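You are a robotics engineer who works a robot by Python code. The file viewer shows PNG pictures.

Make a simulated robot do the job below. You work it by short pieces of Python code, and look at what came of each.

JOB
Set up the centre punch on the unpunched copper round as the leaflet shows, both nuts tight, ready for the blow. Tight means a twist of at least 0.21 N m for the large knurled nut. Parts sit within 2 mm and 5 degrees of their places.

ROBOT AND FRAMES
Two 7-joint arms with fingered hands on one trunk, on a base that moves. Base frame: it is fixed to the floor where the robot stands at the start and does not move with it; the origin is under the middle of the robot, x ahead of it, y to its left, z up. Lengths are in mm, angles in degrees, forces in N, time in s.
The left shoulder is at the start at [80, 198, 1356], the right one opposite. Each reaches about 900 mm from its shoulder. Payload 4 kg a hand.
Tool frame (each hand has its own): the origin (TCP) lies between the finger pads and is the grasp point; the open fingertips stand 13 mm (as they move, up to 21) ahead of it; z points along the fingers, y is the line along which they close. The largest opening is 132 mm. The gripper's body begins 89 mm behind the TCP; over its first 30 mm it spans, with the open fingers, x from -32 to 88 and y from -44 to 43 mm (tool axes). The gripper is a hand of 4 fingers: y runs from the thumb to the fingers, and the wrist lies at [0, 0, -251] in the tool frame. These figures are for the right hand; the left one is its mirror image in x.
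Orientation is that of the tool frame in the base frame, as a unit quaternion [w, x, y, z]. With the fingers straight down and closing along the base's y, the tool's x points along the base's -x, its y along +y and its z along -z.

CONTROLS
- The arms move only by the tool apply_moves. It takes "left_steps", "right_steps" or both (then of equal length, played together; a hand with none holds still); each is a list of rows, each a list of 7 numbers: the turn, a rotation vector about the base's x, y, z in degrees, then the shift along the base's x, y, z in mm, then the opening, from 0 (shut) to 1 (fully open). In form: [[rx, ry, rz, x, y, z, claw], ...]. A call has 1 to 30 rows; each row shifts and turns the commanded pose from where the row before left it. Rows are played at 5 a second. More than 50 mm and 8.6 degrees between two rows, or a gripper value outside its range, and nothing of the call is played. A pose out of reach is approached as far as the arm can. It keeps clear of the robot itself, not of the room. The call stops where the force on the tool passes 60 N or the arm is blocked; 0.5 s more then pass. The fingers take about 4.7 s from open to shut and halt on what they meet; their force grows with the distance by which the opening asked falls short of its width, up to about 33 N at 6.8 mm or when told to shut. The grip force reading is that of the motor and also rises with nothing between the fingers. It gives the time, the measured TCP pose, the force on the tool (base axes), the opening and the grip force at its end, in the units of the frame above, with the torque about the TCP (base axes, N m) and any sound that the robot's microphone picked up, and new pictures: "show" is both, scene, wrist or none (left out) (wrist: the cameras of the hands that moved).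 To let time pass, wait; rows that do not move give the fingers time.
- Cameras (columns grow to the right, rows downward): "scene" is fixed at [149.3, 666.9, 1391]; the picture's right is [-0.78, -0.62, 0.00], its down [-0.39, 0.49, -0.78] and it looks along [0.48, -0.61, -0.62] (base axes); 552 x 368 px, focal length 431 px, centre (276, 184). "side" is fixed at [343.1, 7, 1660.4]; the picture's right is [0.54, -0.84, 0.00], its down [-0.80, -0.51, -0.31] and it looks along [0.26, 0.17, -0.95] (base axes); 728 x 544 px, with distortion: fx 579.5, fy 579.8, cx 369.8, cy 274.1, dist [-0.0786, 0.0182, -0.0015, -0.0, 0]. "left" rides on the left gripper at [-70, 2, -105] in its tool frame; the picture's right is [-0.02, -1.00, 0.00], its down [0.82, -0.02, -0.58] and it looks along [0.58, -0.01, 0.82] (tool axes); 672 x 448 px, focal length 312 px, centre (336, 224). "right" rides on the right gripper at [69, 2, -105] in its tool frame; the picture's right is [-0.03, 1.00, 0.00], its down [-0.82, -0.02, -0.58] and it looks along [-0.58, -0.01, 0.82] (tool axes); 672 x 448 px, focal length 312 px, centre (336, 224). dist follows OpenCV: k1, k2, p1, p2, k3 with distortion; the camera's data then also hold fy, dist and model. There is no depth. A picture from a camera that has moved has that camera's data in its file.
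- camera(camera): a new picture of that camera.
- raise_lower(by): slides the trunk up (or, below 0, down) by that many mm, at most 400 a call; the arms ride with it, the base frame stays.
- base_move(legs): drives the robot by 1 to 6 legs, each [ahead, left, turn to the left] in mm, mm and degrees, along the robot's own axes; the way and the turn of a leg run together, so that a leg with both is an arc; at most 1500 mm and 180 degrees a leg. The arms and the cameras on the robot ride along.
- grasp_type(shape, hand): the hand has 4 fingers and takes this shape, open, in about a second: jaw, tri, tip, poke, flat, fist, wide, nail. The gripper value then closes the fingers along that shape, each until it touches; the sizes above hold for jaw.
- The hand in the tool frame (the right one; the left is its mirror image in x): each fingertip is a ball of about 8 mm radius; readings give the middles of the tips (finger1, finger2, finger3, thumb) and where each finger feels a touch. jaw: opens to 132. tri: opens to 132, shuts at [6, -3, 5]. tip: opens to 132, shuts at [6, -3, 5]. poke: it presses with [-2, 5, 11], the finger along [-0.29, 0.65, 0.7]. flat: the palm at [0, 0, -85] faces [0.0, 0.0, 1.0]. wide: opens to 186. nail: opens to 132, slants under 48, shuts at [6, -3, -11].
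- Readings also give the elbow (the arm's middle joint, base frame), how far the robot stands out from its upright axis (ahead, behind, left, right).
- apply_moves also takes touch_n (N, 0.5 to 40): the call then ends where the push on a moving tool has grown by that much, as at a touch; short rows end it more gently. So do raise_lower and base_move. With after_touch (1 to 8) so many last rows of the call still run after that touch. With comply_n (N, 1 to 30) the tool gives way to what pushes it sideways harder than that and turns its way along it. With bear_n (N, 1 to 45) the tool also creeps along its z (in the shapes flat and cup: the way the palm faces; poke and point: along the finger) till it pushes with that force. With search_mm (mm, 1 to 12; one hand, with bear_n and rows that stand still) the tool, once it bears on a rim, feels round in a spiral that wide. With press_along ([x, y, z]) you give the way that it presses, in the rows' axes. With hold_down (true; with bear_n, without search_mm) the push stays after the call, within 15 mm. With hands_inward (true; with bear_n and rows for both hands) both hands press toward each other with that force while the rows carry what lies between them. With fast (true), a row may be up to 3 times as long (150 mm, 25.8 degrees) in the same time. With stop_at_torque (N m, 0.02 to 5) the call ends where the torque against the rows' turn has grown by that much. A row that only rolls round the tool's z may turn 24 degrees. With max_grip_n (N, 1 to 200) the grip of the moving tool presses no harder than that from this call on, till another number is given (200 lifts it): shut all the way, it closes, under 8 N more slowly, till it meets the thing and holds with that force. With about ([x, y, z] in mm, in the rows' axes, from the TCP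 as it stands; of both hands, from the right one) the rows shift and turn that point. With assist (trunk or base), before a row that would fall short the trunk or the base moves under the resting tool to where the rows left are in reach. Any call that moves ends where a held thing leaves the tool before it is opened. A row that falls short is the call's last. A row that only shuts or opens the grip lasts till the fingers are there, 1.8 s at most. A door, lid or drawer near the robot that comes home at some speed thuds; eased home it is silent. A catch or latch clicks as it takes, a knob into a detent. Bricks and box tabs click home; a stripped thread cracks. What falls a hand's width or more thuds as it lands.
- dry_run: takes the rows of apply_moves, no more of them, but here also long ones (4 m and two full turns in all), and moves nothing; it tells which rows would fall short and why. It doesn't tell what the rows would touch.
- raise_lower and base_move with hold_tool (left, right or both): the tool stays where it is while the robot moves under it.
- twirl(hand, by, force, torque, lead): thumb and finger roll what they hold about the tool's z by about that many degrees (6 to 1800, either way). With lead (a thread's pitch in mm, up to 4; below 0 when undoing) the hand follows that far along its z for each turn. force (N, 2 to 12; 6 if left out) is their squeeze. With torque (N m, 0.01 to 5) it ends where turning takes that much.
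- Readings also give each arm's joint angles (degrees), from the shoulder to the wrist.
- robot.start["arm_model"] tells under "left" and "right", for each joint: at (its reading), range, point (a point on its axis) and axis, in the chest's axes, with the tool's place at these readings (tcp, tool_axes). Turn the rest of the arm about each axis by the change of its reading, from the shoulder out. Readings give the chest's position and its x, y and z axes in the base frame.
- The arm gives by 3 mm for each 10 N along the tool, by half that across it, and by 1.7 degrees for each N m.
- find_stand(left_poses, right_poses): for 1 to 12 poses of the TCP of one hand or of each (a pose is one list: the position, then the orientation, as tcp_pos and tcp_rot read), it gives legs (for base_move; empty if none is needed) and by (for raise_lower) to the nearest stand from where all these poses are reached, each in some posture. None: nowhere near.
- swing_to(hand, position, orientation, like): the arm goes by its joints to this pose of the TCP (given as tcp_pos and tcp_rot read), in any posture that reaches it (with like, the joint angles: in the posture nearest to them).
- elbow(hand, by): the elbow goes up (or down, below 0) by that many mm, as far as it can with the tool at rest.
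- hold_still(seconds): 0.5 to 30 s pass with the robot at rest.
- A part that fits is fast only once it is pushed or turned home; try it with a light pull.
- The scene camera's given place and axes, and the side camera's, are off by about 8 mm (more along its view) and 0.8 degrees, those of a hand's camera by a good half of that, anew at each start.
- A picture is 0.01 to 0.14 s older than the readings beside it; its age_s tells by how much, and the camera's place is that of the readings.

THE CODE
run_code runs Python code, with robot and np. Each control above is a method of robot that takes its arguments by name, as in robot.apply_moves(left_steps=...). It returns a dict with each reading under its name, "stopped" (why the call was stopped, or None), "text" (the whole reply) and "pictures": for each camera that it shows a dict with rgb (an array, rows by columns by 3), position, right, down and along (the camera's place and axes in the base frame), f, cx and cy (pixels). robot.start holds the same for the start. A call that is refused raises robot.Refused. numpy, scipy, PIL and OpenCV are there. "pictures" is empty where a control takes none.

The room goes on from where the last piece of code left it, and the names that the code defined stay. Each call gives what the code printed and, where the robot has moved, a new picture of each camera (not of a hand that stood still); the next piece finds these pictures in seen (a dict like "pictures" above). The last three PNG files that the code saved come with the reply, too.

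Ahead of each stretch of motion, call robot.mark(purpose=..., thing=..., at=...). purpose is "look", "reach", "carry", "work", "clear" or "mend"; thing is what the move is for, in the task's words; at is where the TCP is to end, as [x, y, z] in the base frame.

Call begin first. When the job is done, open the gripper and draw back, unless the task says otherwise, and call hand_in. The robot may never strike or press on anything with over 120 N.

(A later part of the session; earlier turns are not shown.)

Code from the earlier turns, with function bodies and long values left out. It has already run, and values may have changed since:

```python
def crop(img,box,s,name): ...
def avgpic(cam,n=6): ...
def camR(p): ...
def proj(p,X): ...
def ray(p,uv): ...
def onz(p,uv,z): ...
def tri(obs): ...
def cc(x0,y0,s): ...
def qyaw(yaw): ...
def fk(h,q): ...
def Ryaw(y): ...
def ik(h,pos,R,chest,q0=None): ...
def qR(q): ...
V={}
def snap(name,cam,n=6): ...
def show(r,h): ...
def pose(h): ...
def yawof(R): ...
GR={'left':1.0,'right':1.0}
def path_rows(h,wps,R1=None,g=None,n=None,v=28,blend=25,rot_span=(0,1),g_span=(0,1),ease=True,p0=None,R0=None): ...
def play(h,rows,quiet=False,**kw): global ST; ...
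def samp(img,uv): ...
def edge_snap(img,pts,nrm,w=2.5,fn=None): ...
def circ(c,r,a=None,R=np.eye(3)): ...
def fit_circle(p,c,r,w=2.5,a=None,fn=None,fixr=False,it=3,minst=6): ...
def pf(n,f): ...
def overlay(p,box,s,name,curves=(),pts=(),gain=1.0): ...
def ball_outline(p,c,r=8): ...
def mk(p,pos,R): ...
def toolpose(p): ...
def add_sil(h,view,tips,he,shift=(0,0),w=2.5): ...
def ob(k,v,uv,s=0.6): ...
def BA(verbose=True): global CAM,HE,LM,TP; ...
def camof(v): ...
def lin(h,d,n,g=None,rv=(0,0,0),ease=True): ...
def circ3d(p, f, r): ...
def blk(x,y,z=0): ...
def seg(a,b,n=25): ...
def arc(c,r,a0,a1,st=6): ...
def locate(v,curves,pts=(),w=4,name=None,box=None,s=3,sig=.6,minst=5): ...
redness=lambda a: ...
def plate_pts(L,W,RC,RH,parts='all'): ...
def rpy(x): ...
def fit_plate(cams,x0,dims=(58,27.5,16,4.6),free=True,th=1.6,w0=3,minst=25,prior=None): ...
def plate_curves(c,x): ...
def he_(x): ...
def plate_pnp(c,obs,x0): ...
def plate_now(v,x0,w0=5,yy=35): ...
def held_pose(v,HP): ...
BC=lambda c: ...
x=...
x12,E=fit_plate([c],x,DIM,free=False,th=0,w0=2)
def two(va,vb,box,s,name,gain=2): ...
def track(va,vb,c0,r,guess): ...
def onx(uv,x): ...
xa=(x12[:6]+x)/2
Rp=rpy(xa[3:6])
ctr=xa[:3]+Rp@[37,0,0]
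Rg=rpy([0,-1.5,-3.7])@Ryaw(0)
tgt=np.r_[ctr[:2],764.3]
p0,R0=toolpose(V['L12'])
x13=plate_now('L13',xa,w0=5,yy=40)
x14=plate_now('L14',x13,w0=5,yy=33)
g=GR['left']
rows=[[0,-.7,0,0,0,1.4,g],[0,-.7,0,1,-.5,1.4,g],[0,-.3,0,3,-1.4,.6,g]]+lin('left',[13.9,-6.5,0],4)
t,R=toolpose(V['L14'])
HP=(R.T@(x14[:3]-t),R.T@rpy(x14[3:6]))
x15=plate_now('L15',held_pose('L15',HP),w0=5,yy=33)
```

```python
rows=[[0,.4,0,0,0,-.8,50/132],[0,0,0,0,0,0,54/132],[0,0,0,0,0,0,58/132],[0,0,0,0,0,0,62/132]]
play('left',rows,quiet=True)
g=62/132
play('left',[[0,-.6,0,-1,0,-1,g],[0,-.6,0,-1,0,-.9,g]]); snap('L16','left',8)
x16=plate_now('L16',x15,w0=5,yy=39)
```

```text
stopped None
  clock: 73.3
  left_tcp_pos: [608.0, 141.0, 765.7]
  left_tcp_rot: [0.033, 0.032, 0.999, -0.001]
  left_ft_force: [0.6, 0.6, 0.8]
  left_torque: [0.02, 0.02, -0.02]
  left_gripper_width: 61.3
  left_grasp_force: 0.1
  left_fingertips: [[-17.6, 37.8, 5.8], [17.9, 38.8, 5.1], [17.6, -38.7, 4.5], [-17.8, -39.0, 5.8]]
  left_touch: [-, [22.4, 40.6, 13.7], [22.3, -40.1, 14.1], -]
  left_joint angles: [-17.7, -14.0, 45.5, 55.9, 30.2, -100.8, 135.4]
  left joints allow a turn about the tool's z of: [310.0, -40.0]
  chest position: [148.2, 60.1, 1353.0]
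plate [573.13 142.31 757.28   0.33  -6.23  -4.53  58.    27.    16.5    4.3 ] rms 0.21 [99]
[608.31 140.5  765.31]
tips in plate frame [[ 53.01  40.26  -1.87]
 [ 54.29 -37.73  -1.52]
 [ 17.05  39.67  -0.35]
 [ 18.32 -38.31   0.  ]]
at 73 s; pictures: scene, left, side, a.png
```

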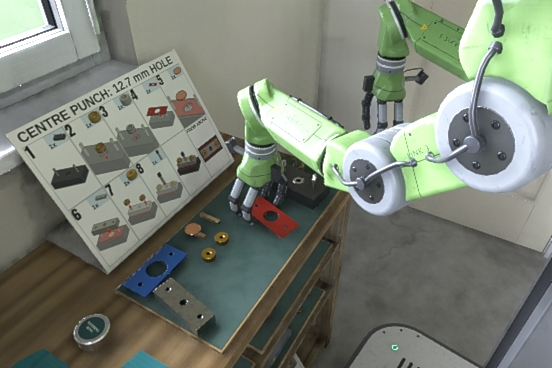

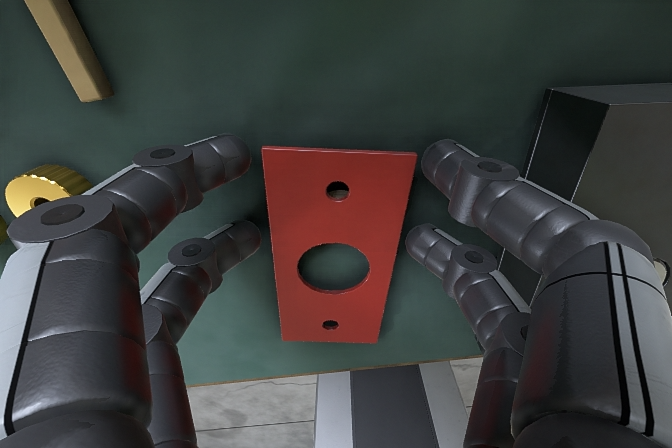

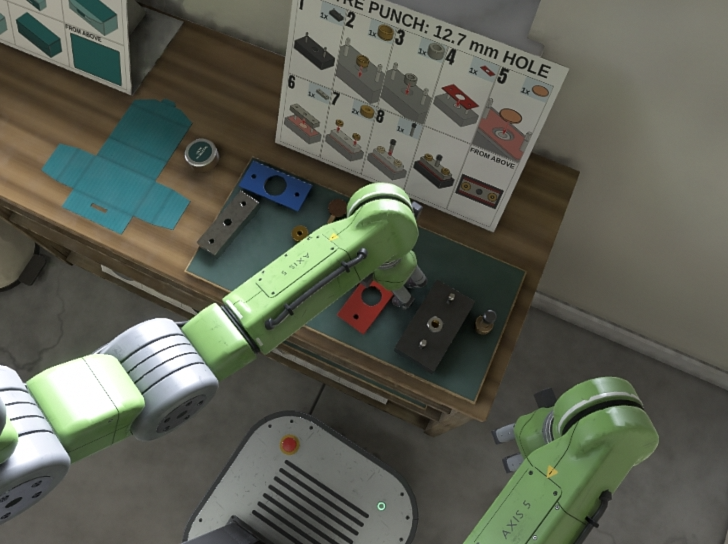

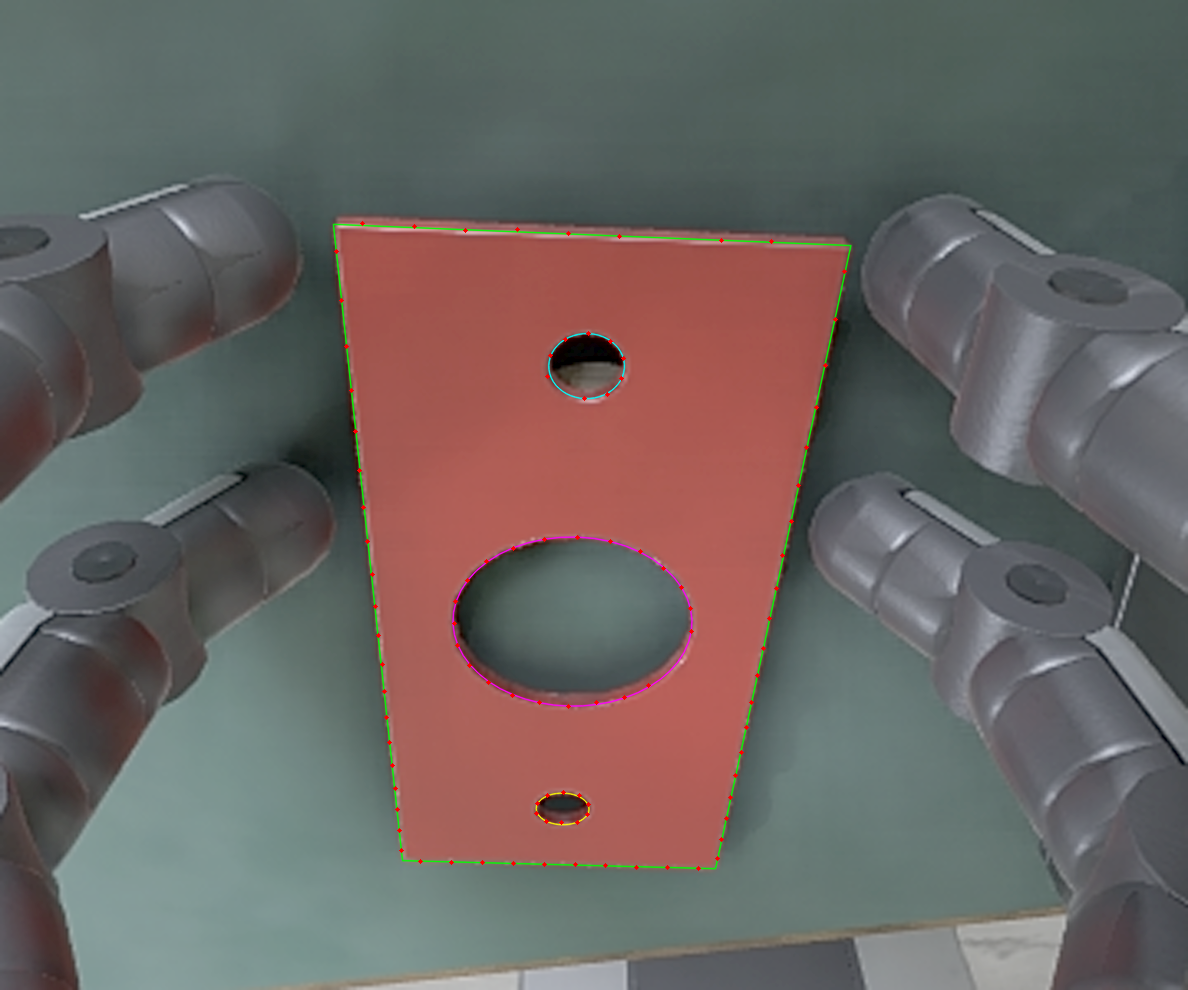

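```python
rows=[[0,0,0,0,-.4,-.4,59/132]]+[[0,0,0,0,0,0,g/132] for g in (56,53,50,43,43)]
play('left',rows,max_grip_n=9); snap('L17','left',8)
x17=plate_now('L17',x16,w0=5,yy=33)
t,R=toolpose(V['L17']); HP=(R.T@(x17[:3]-t),R.T@rpy(x17[3:6]))
robot.mark(purpose='carry',thing='red plate',at=[618,31,803])
play('left',lin('left',[0,0,10],4)); snap('L18','left',8)
x18=plate_now('L18',held_pose('L18',HP),w0=5,yy=33)
```

```text
stopped None
  clock: 74.9
  left_tcp_pos: [608.7, 139.7, 765.7]
  left_tcp_rot: [0.033, 0.03, 0.999, -0.001]
  left_ft_force: [-1.1, -0.3, 3.9]
  left_mean force: [-0.61, 0.23, 3.57]
  left_torque: [0.02, 0.06, 0.01]
  left_gripper_width: 49.5
  left_grasp_force: 8.7
  left_fingertips: [[-18.2, 31.5, 5.1], [18.0, 33.4, 4.4], [18.2, -32.3, 4.5], [-18.3, -32.5, 4.5]]
  left_touch: [[-18.5, 27.3, 4.1], [18.2, 28.4, 6.7], [18.9, -27.6, 7.0], [-17.6, -26.4, 4.6]]
  left_joint angles: [-17.8, -13.8, 45.5, 55.7, 30.3, -100.8, 135.5]
  left joints allow a turn about the tool's z of: [310.0, -40.0]
  chest position: [148.1, 60.1, 1352.9]
plate [573.54 141.31 757.63   0.31  -6.59  -4.23  58.    27.    16.5    4.3 ] rms 0.32 [97]
[608.54 138.94 765.08]
tips in plate frame [[ 52.98  33.45  -2.73]
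 [ 53.88 -32.54  -2.47]
 [ 17.02  32.97  -0.97]
 [ 17.92 -33.02  -0.71]]
stopped None
  clock: 76.1
  left_tcp_pos: [607.3, 139.0, 774.1]
  left_tcp_rot: [0.031, 0.031, 0.999, -0.002]
  left_ft_force: [-1.4, -0.8, 1.4]
  left_torque: [-0.04, 0.05, -0.05]
  left_gripper_width: 47.4
  left_grasp_force: 9.5
  left_fingertips: [[-17.8, 29.1, 4.9], [18.0, 33.4, 4.4], [18.2, -32.3, 4.5], [-17.8, -30.4, 4.7]]
  left_touch: [[-18.5, 27.0, -2.4], [17.2, 27.2, 4.3], [18.0, -26.5, 4.7], [-18.3, -26.7, -0.7]]
  left_joint angles: [-17.8, -14.9, 47.1, 56.6, 31.2, -102.7, 136.3]
  left joints allow a turn about the tool's z of: [310.0, -40.0]
  chest position: [148.5, 60.1, 1352.9]
plate [571.74 141.56 765.3    0.95 -13.7   -4.13  58.    27.    16.5    4.3 ] rms 0.33 [95]
[606.82 139.15 773.85]
tips in plate frame [[ 52.65  33.16  -8.74]
 [ 53.36 -32.83  -7.66]
 [ 17.21  32.89  -2.43]
 [ 17.92 -33.1   -1.36]]
at 76 s; pictures: scene, left, side, a.png
```

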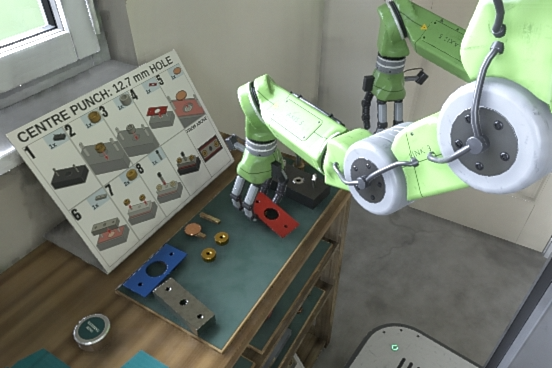

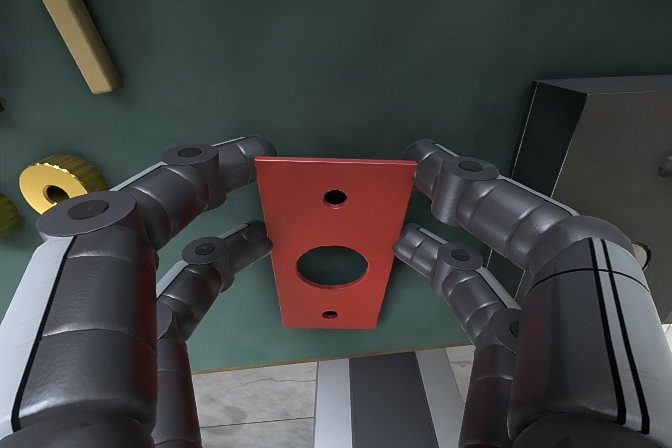

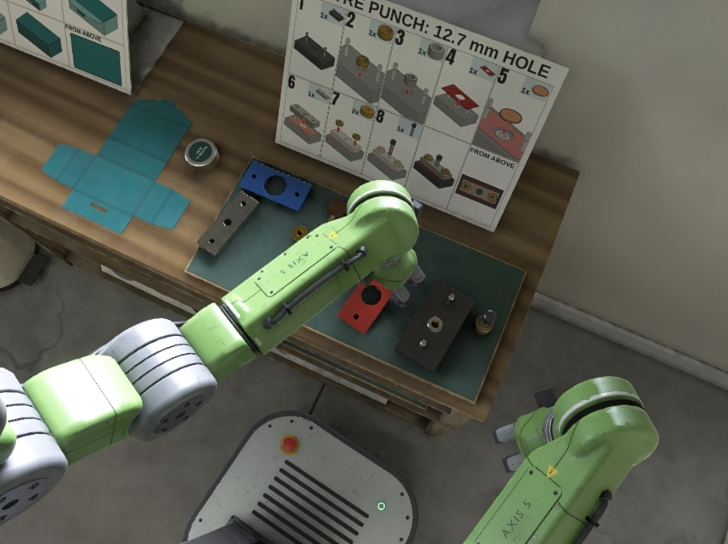

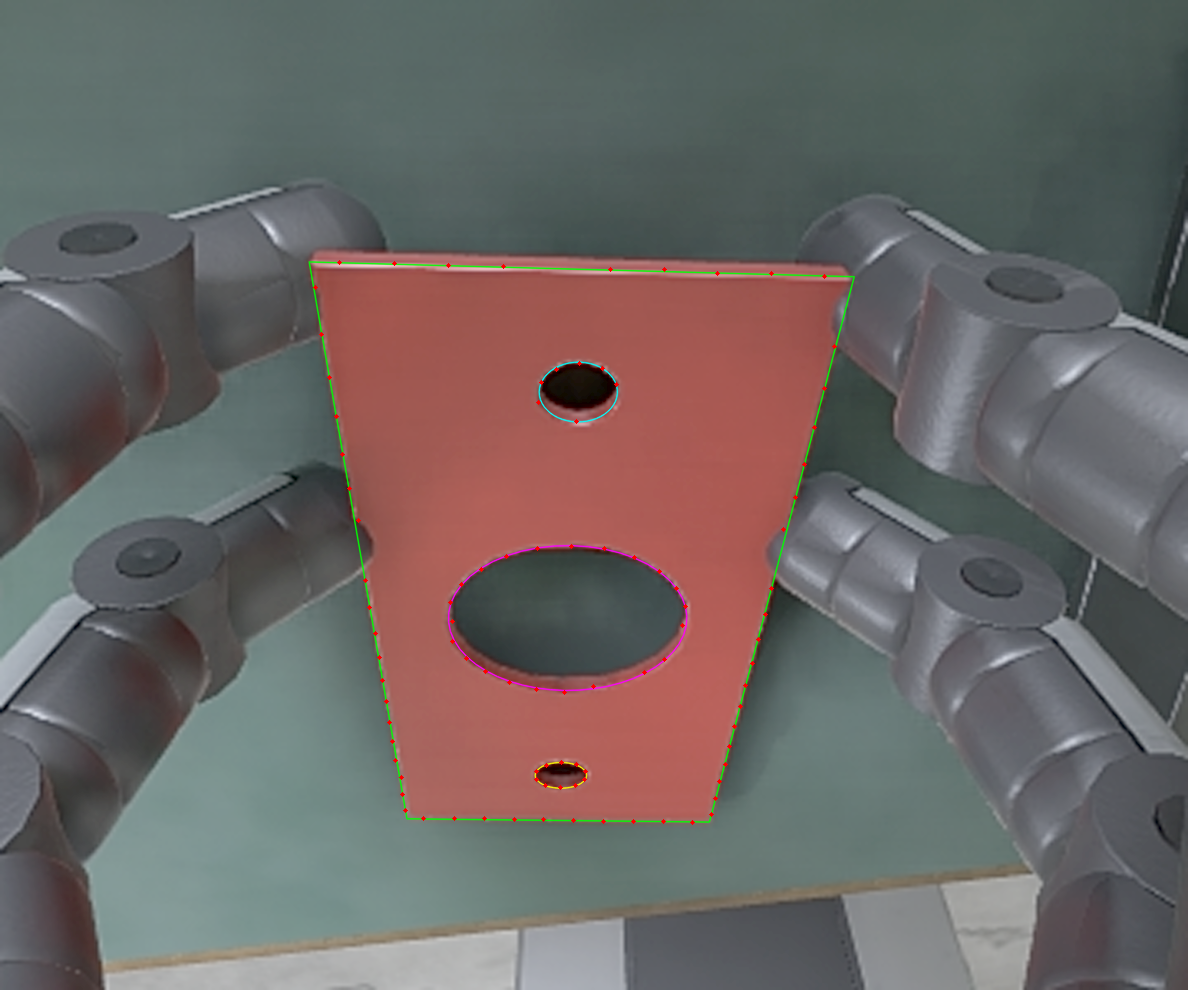

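```python
ST=robot.hold_still(seconds=1.5); show(ST,'left'); print(ST.get('right_mean force'))
snap('L19','left',8); x19=plate_now('L19',x18,w0=4,yy=33)
snap('R19','right',8); overlay(V['R19'],(380,330,470,430),11,'b.png',gain=1.8)
```

```text
stopped None
  clock: 77.6
  left_tcp_pos: [607.3, 138.9, 774.1]
  left_tcp_rot: [0.033, 0.03, 0.999, -0.002]
  left_ft_force: [-0.2, 0.7, 0.9]
  left_mean force: [-0.68, -0.27, 0.96]
  left_torque: [-0.04, 0.08, 0.02]
  left_gripper_width: 47.6
  left_grasp_force: 8.8
  left_fingertips: [[-18.9, 27.8, 3.5], [18.3, 33.2, 4.0], [18.2, -32.3, 4.5], [-17.8, -30.4, 4.7]]
  left_touch: [[-18.5, 27.2, -2.3], [18.0, 27.4, 3.9], [19.0, -27.2, 5.7], [-18.0, -27.3, -1.7]]
  left_joint angles: [-17.8, -14.9, 47.1, 56.6, 31.2, -102.7, 136.3]
  chest position: [148.3, 60.1, 1352.9]
[-0.19, -0.13, -0.12]
plate [571.6  141.57 765.5    1.33 -14.    -4.07  58.    27.    16.5    4.3 ] rms 0.30 [94]
[606.84 139.04 773.83]
tips in plate frame [[ 52.74  32.96  -9.44]
 [ 53.45 -33.02  -7.93]
 [ 17.32  32.72  -3.03]
 [ 18.03 -33.26  -1.52]]
at 78 s; pictures: scene, side, a.png, b.png
```

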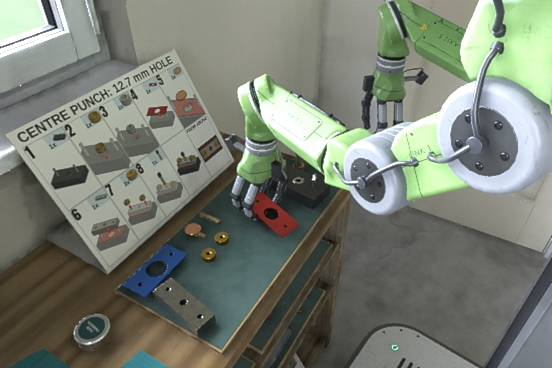

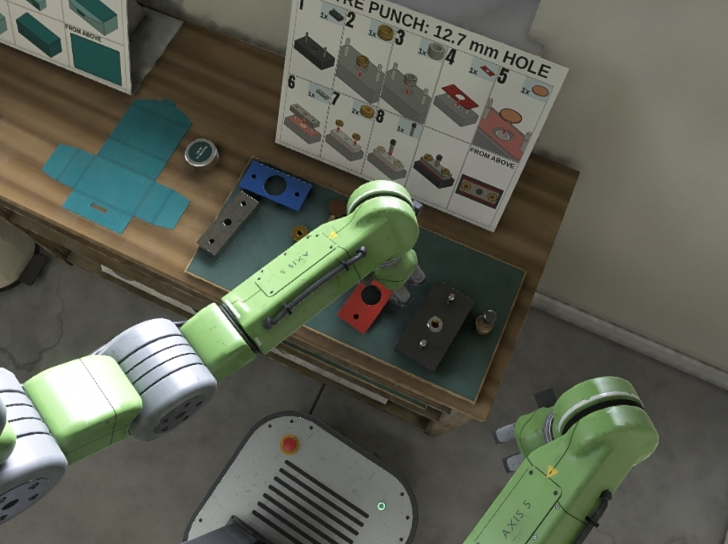

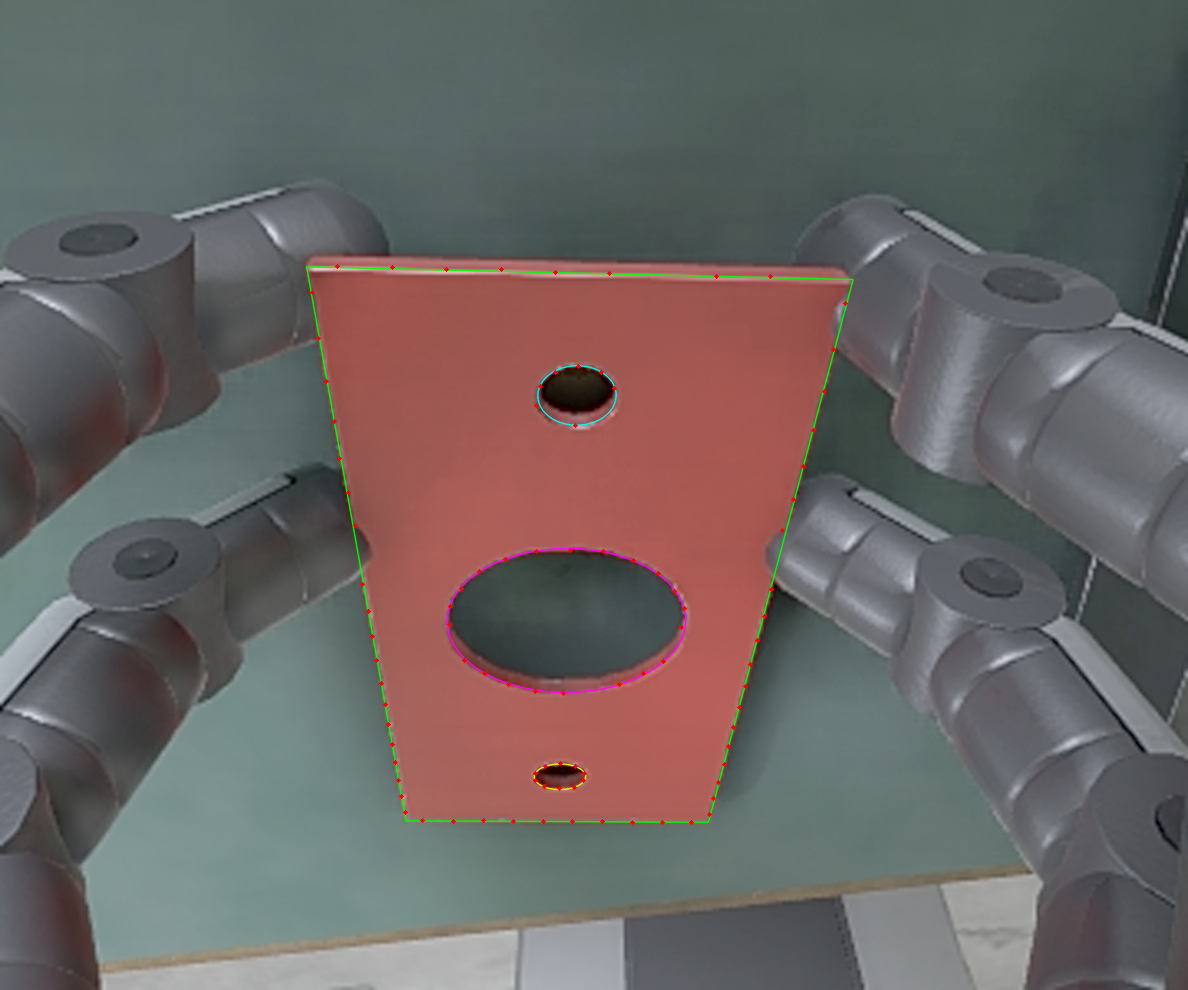

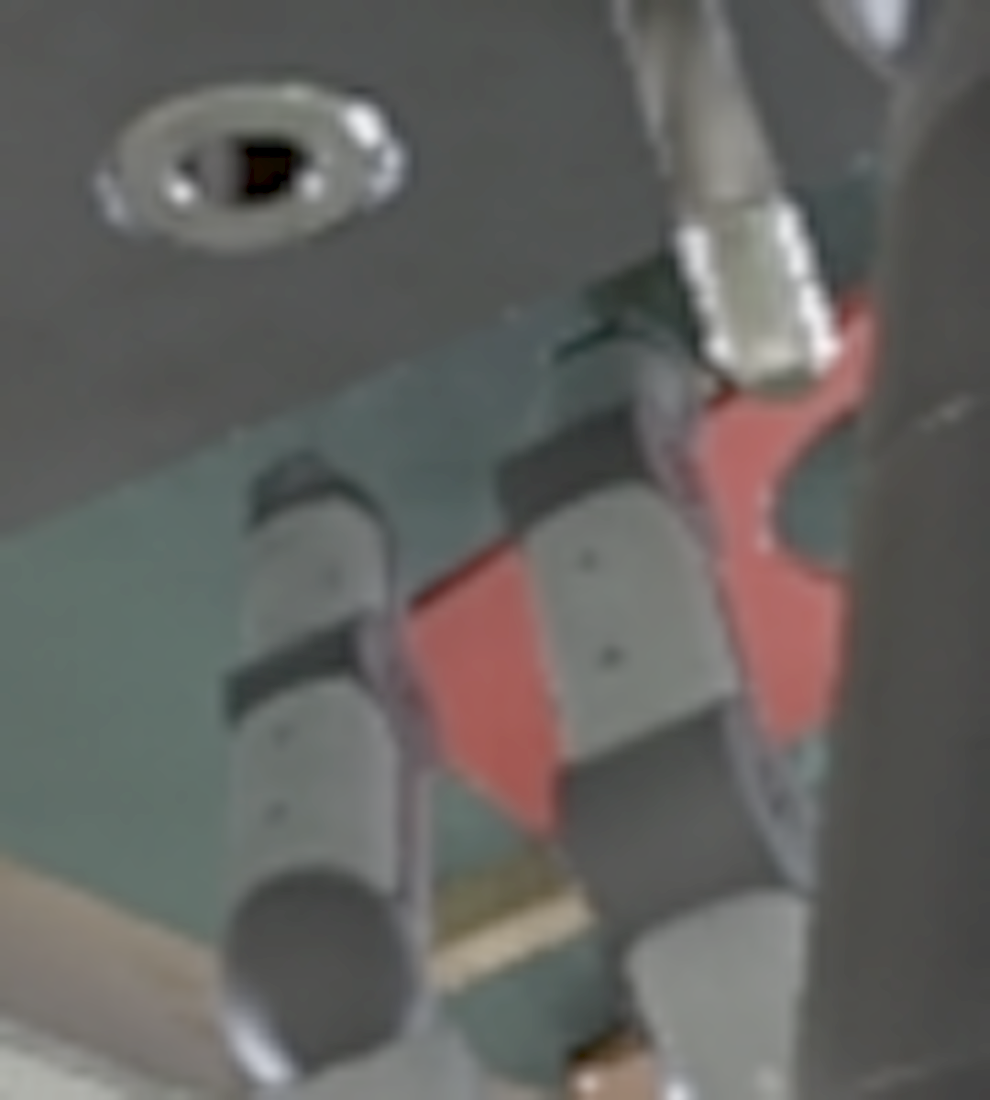

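```python
robot.mark(purpose='mend',thing='red plate',at=[606,139,768])
rows=[[0,0,0,0,0,-1,49/132],[0,0,0,0,0,-1,52/132],[0,0,0,0,0,-1,55/132],[0,0,0,0,0,-1,58/132],[0,0,0,0,0,0,61/132],[0,-1.2,0,0,0,0,64/132],[0,-1.6,0,0,0,0,64/132],[0,-1.0,0,0,0,0,64/132]]
play('left',rows); snap('L20','left',8)
x20=plate_now('L20',x17,w0=6,yy=40)
```

```text
stopped None
  clock: 79.9
  left_tcp_pos: [609.9, 138.6, 770.6]
  left_tcp_rot: [0.068, 0.032, 0.997, -0.001]
  left_ft_force: [-0.2, 0.5, 0.6]
  left_torque: [0.04, 0.04, -0.03]
  left_gripper_width: 63.1
  left_grasp_force: 0.1
  left_fingertips: [[-18.2, 40.5, 5.1], [17.2, 39.3, 4.9], [18.0, -40.3, 6.2], [-18.7, -39.8, 4.6]]
  left_joint angles: [-18.7, -17.6, 46.3, 60.0, 27.3, -97.4, 135.0]
  left joints allow a turn about the tool's z of: [310.0, -40.0]
  chest position: [148.5, 60.2, 1352.9]
plate [575.96 140.66 757.74   0.08  -6.27  -4.95  58.    27.    16.5    4.3 ] rms 0.31 [99]
[609.71 138.68 770.52]
tips in plate frame [[ 52.18  41.39   4.53]
 [ 54.07 -38.59   4.27]
 [ 16.2   40.54   3.56]
 [ 18.09 -39.43   3.3 ]]
at 80 s; pictures: scene, left, side, a.png
```

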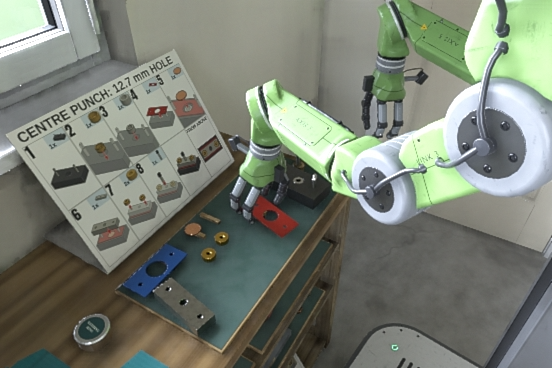

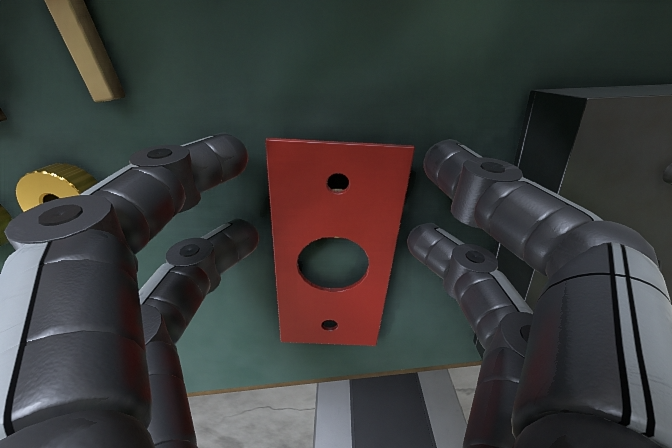

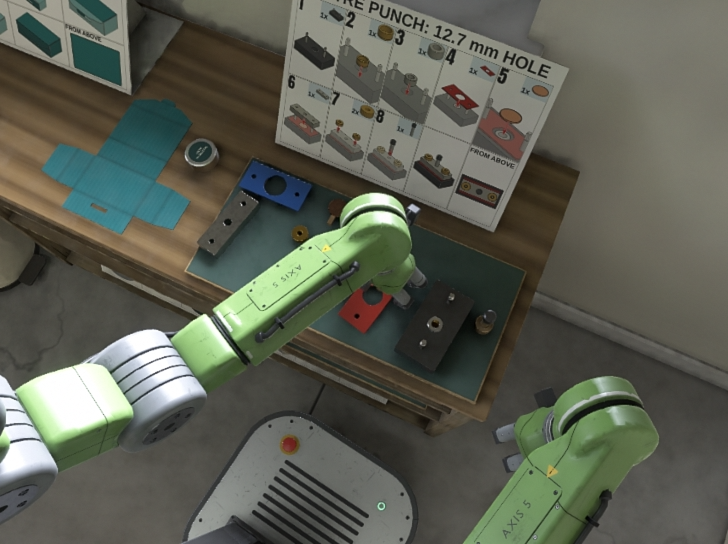

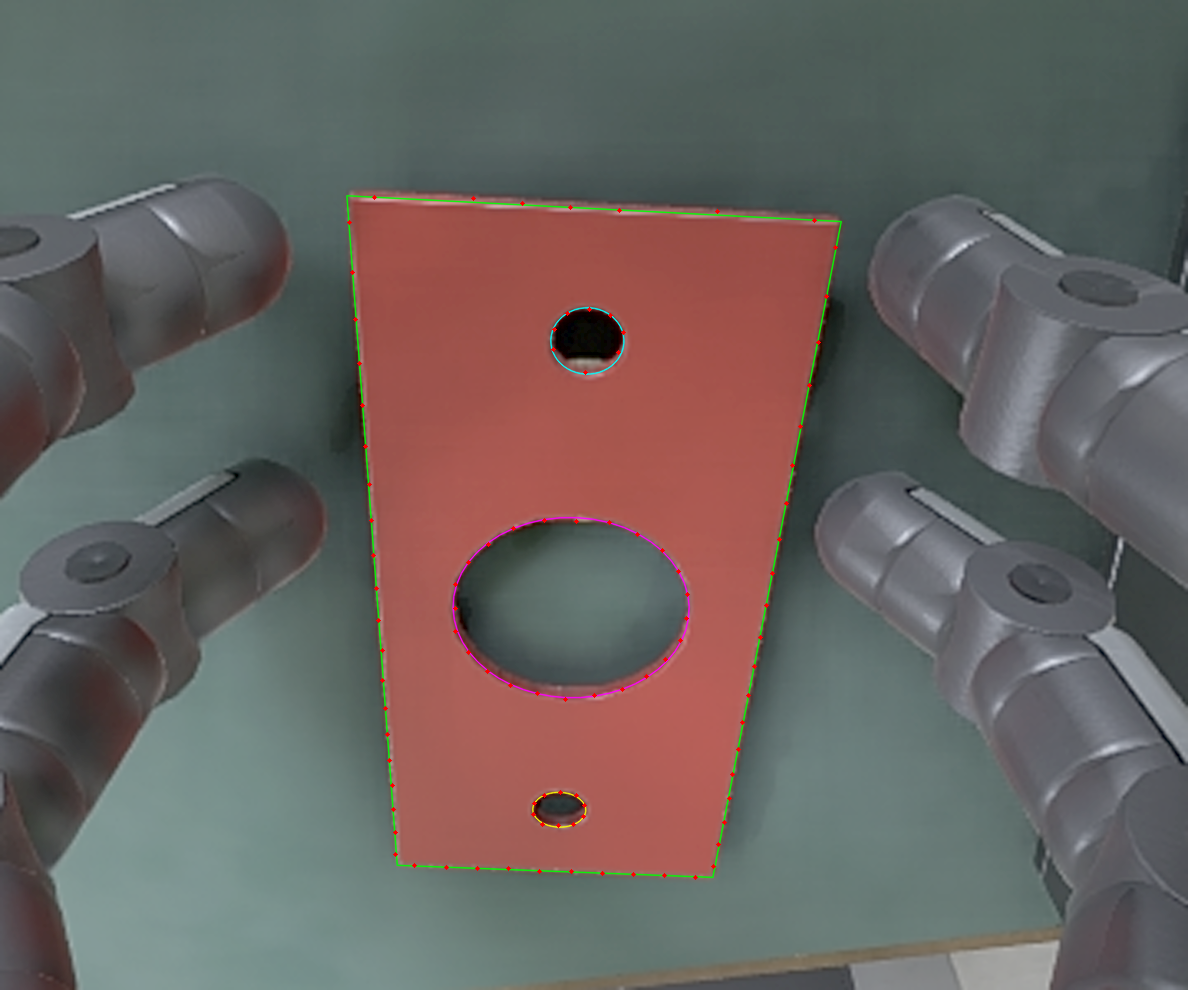

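```python
g=GR['left']
play('left',[[0,0,-.4,-.6,-.4,-2.2,g],[0,0,0,-.4,-.3,-1.5,g]]); snap('L21','left',8)
x21=plate_now('L21',x20,w0=5,yy=40)
t,R=toolpose(V['L21']); dd=((np.array([[-18,0,5.1],[18,0,5.1]])@R.T+t-x21[:3])@rpy(x21[3:6]))[:,2]; print(dd)
if -0.5<dd[0]<1.2 and -1.2<dd[1]<0.3:
    play('left',[[0,0,0,0,0,0,g/132] for g in (61,58,55,52,43,43)],max_grip_n=12); snap('L22','left',8)
    x22=plate_now('L22',x21,w0=5,yy=33)
```

```text
stopped None
  clock: 80.5
  left_tcp_pos: [608.7, 139.5, 768.2]
  left_tcp_rot: [0.068, 0.035, 0.997, -0.001]
  left_ft_force: [-0.2, 0.0, 2.6]
  left_torque: [-0.1, 0.07, 0.0]
  left_gripper_width: 63.1
  left_grasp_force: 0.1
  left_fingertips: [[-18.2, 40.5, 5.1], [17.2, 39.3, 4.9], [17.3, -38.9, 6.5], [-18.7, -39.8, 4.6]]
  left_touch: [-, -, [22.9, -41.0, 15.1], -]
  left_joint angles: [-18.7, -17.5, 45.9, 59.7, 27.2, -96.8, 134.3]
  left joints allow a turn about the tool's z of: [310.0, -40.0]
  chest position: [148.3, 60.2, 1353.0]
plate [575.43 141.09 757.64   0.33  -6.24  -4.9   58.    27.    16.5    4.3 ] rms 0.30 [99]
[608.46 138.34 767.68]
tips in plate frame [[ 51.57  40.39   1.73]
 [ 52.77 -39.6    1.76]
 [ 15.58  39.84   0.78]
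 [ 16.79 -40.15   0.82]]
[1.75 0.8 ]
at 81 s; pictures: scene, side, a.png
```

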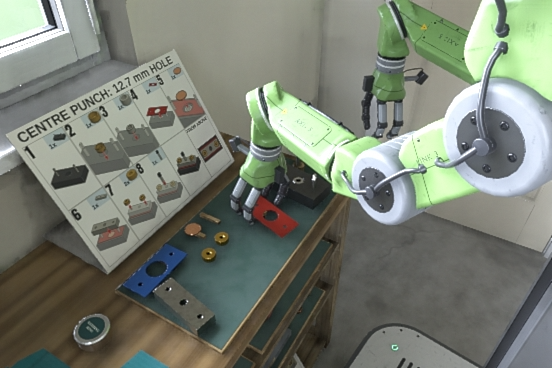

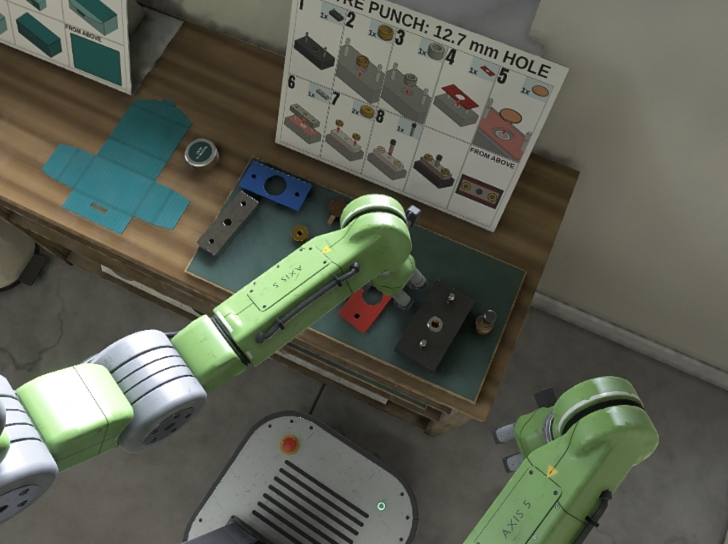

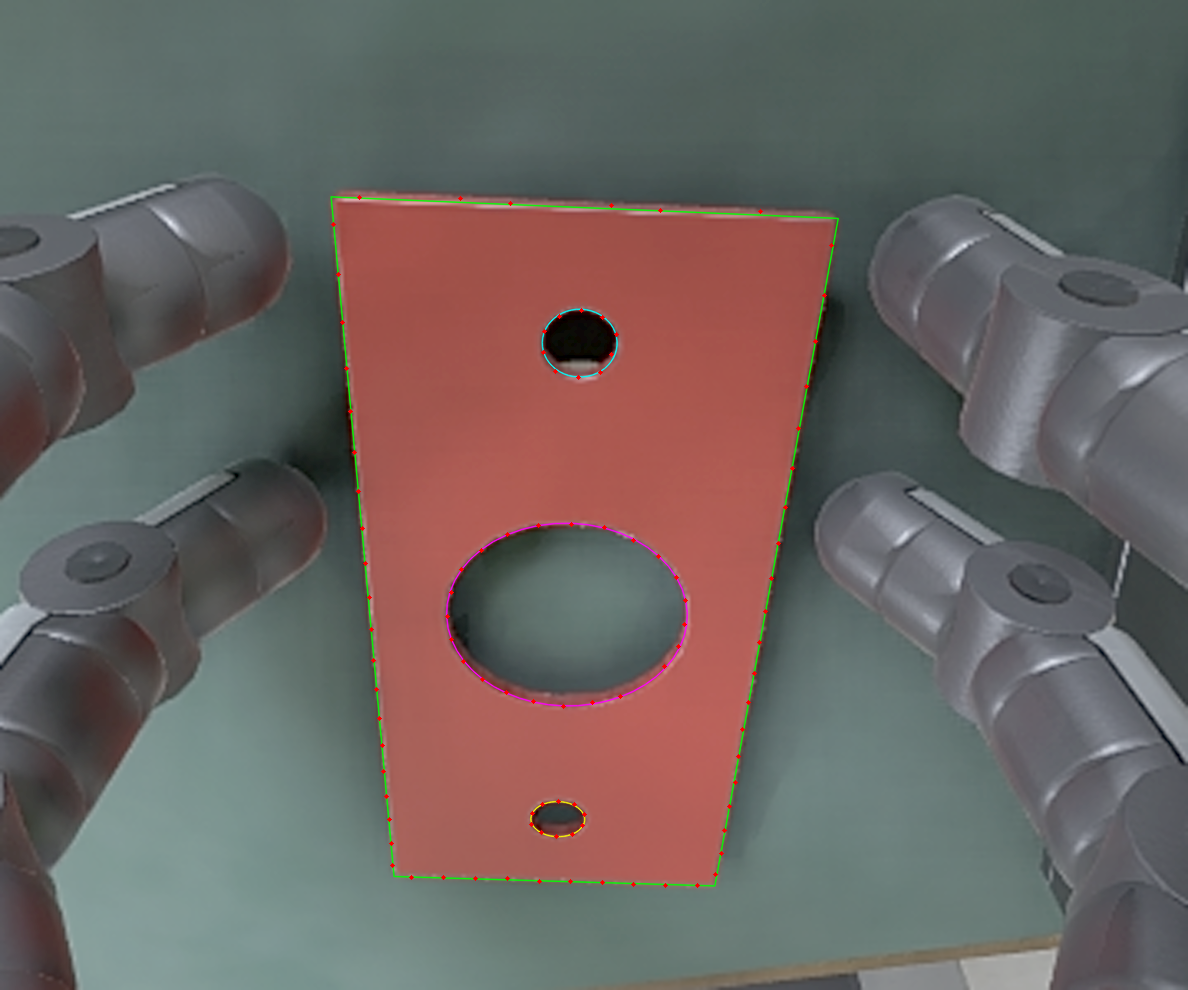

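```python
rows=[[0,.7,0,1.7,-.1,.1,g],[0,.7,0,1.7,-.1,-.4,g],[0,0,0,0,0,-.2,61/132]]+[[0,0,0,0,0,0,g/132] for g in (58,55,52,43,43)]
play('left',rows,max_grip_n=12); snap('L22','left',8)
x22=plate_now('L22',x21,w0=5,yy=33)
```

```text
stopped None
  clock: 82.8
  left_tcp_pos: [610.7, 137.3, 766.9]
  left_tcp_rot: [0.057, 0.035, 0.998, -0.001]
  left_ft_force: [-0.9, -0.3, 1.8]
  left_mean force: [-0.08, -0.22, 1.15]
  left_torque: [-0.03, 0.04, 0.0]
  left_gripper_width: 49.5
  left_grasp_force: 11.8
  left_fingertips: [[-18.4, 32.0, 5.0], [17.7, 32.0, 5.0], [18.5, -32.9, 5.3], [-18.5, -32.7, 5.7]]
  left_touch: [[-18.6, 25.7, 5.2], [18.7, 27.0, 4.3], [18.2, -28.2, 5.9], [-17.9, -28.1, 5.6]]
  left_joint angles: [-18.4, -15.5, 45.6, 57.7, 28.2, -98.0, 134.5]
  left joints allow a turn about the tool's z of: [310.0, -40.0]
  chest position: [148.3, 60.1, 1352.9]
plate [574.75 139.97 758.14   0.3   -6.5   -4.61  58.    27.    16.5    4.3 ] rms 0.27 [95]
[611.   137.75 766.7 ]
tips in plate frame [[ 54.69  33.91  -0.8 ]
 [ 55.4  -32.09  -0.64]
 [ 18.69  33.52  -0.79]
 [ 19.41 -32.48  -0.63]]
at 83 s; pictures: scene, left, side, a.png
```

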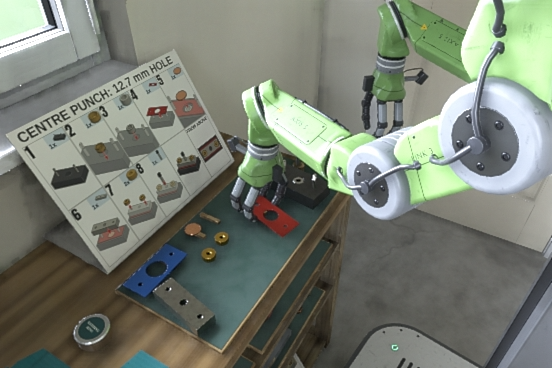

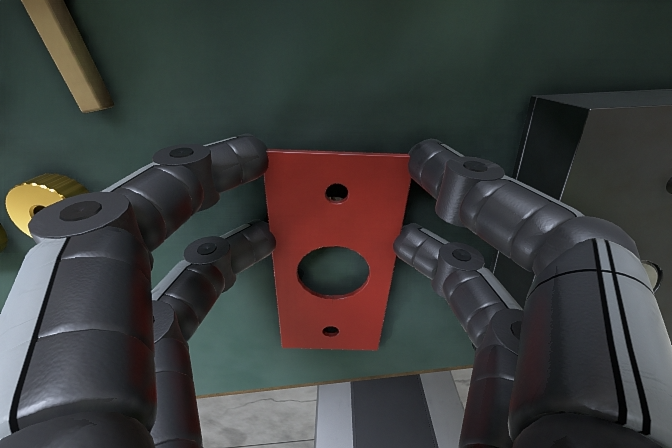

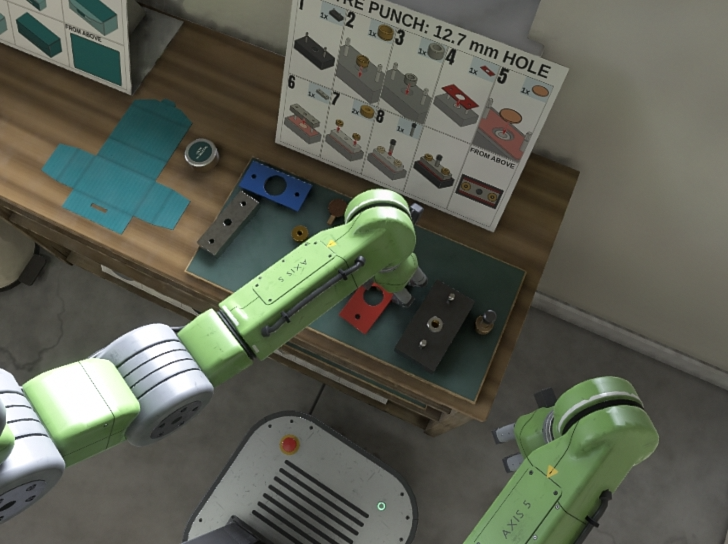

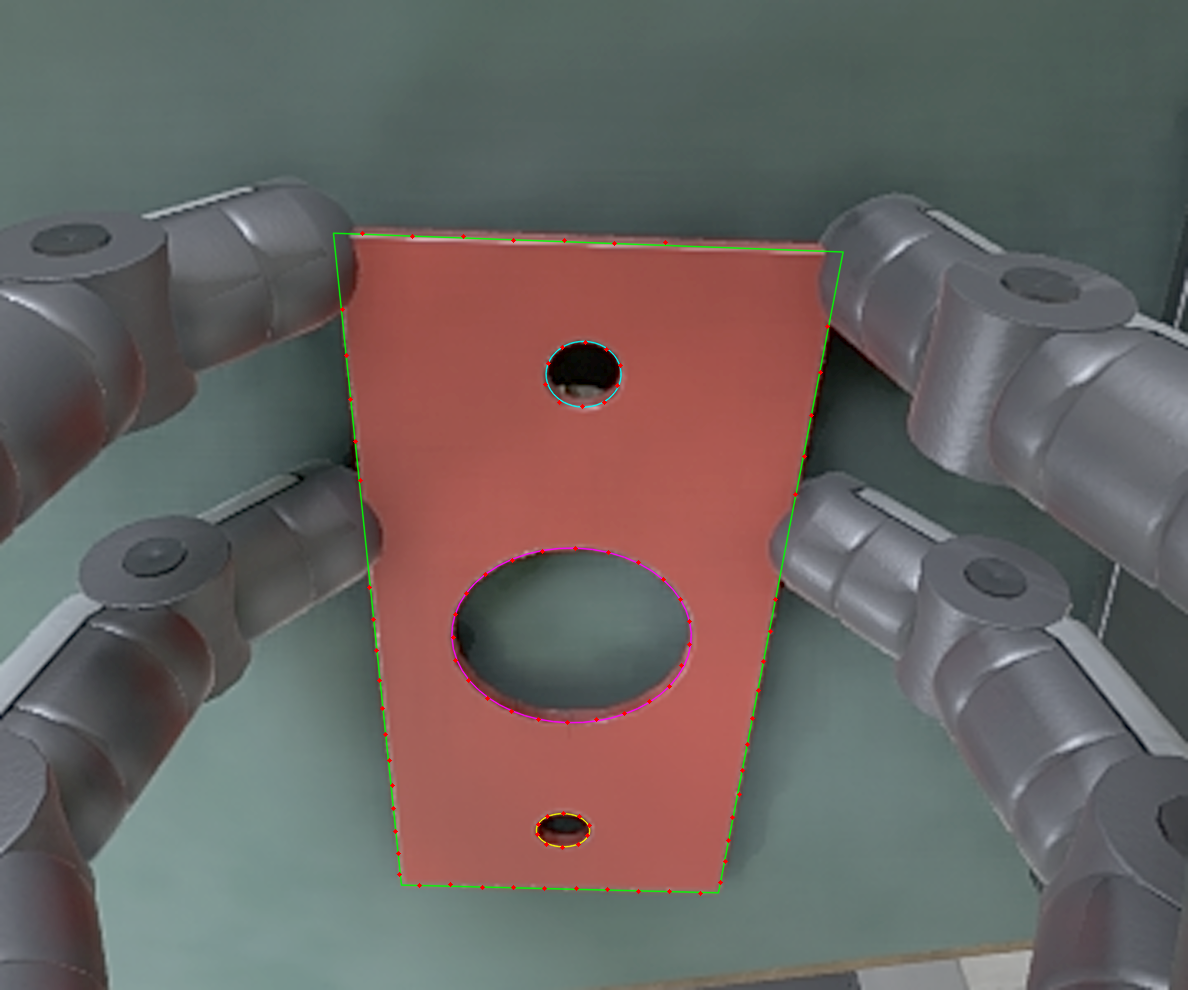

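```python
t,R=toolpose(V['L22']); HP=(R.T@(x22[:3]-t),R.T@rpy(x22[3:6]))
robot.mark(purpose='carry',thing='red plate',at=[619,31,803])
play('left',lin('left',[0,0,10],4)); snap('L23','left',8)
x23=plate_now('L23',held_pose('L23',HP),w0=6,yy=33)
```

```text
stopped None
  clock: 83.9
  left_tcp_pos: [610.7, 138.1, 778.3]
  left_tcp_rot: [0.057, 0.035, 0.998, -0.001]
  left_ft_force: [1.1, -0.6, -0.9]
  left_torque: [0.02, -0.02, -0.01]
  left_gripper_width: 49.5
  left_grasp_force: 12.2
  left_fingertips: [[-18.4, 32.0, 5.0], [17.7, 32.0, 5.0], [18.5, -32.9, 5.3], [-18.5, -32.7, 5.7]]
  left_touch: [[-17.9, 26.3, 4.5], [17.3, 27.4, 5.1], [18.1, -26.8, 4.7], [-18.0, -27.4, 4.8]]
  left_joint angles: [-18.3, -16.6, 47.3, 58.7, 29.1, -100.0, 135.3]
  left joints allow a turn about the tool's z of: [310.0, -40.0]
  chest position: [148.6, 60.2, 1352.9]
plate [575.25 140.49 769.14   0.45  -6.7   -4.63  58.    27.    16.5    4.3 ] rms 0.24 [85]
[611.5  138.26 777.93]
tips in plate frame [[ 54.7   33.9   -0.84]
 [ 55.44 -32.09  -0.49]
 [ 18.71  33.5   -0.75]
 [ 19.44 -32.49  -0.4 ]]
at 84 s; pictures: scene, left, side, a.png
```

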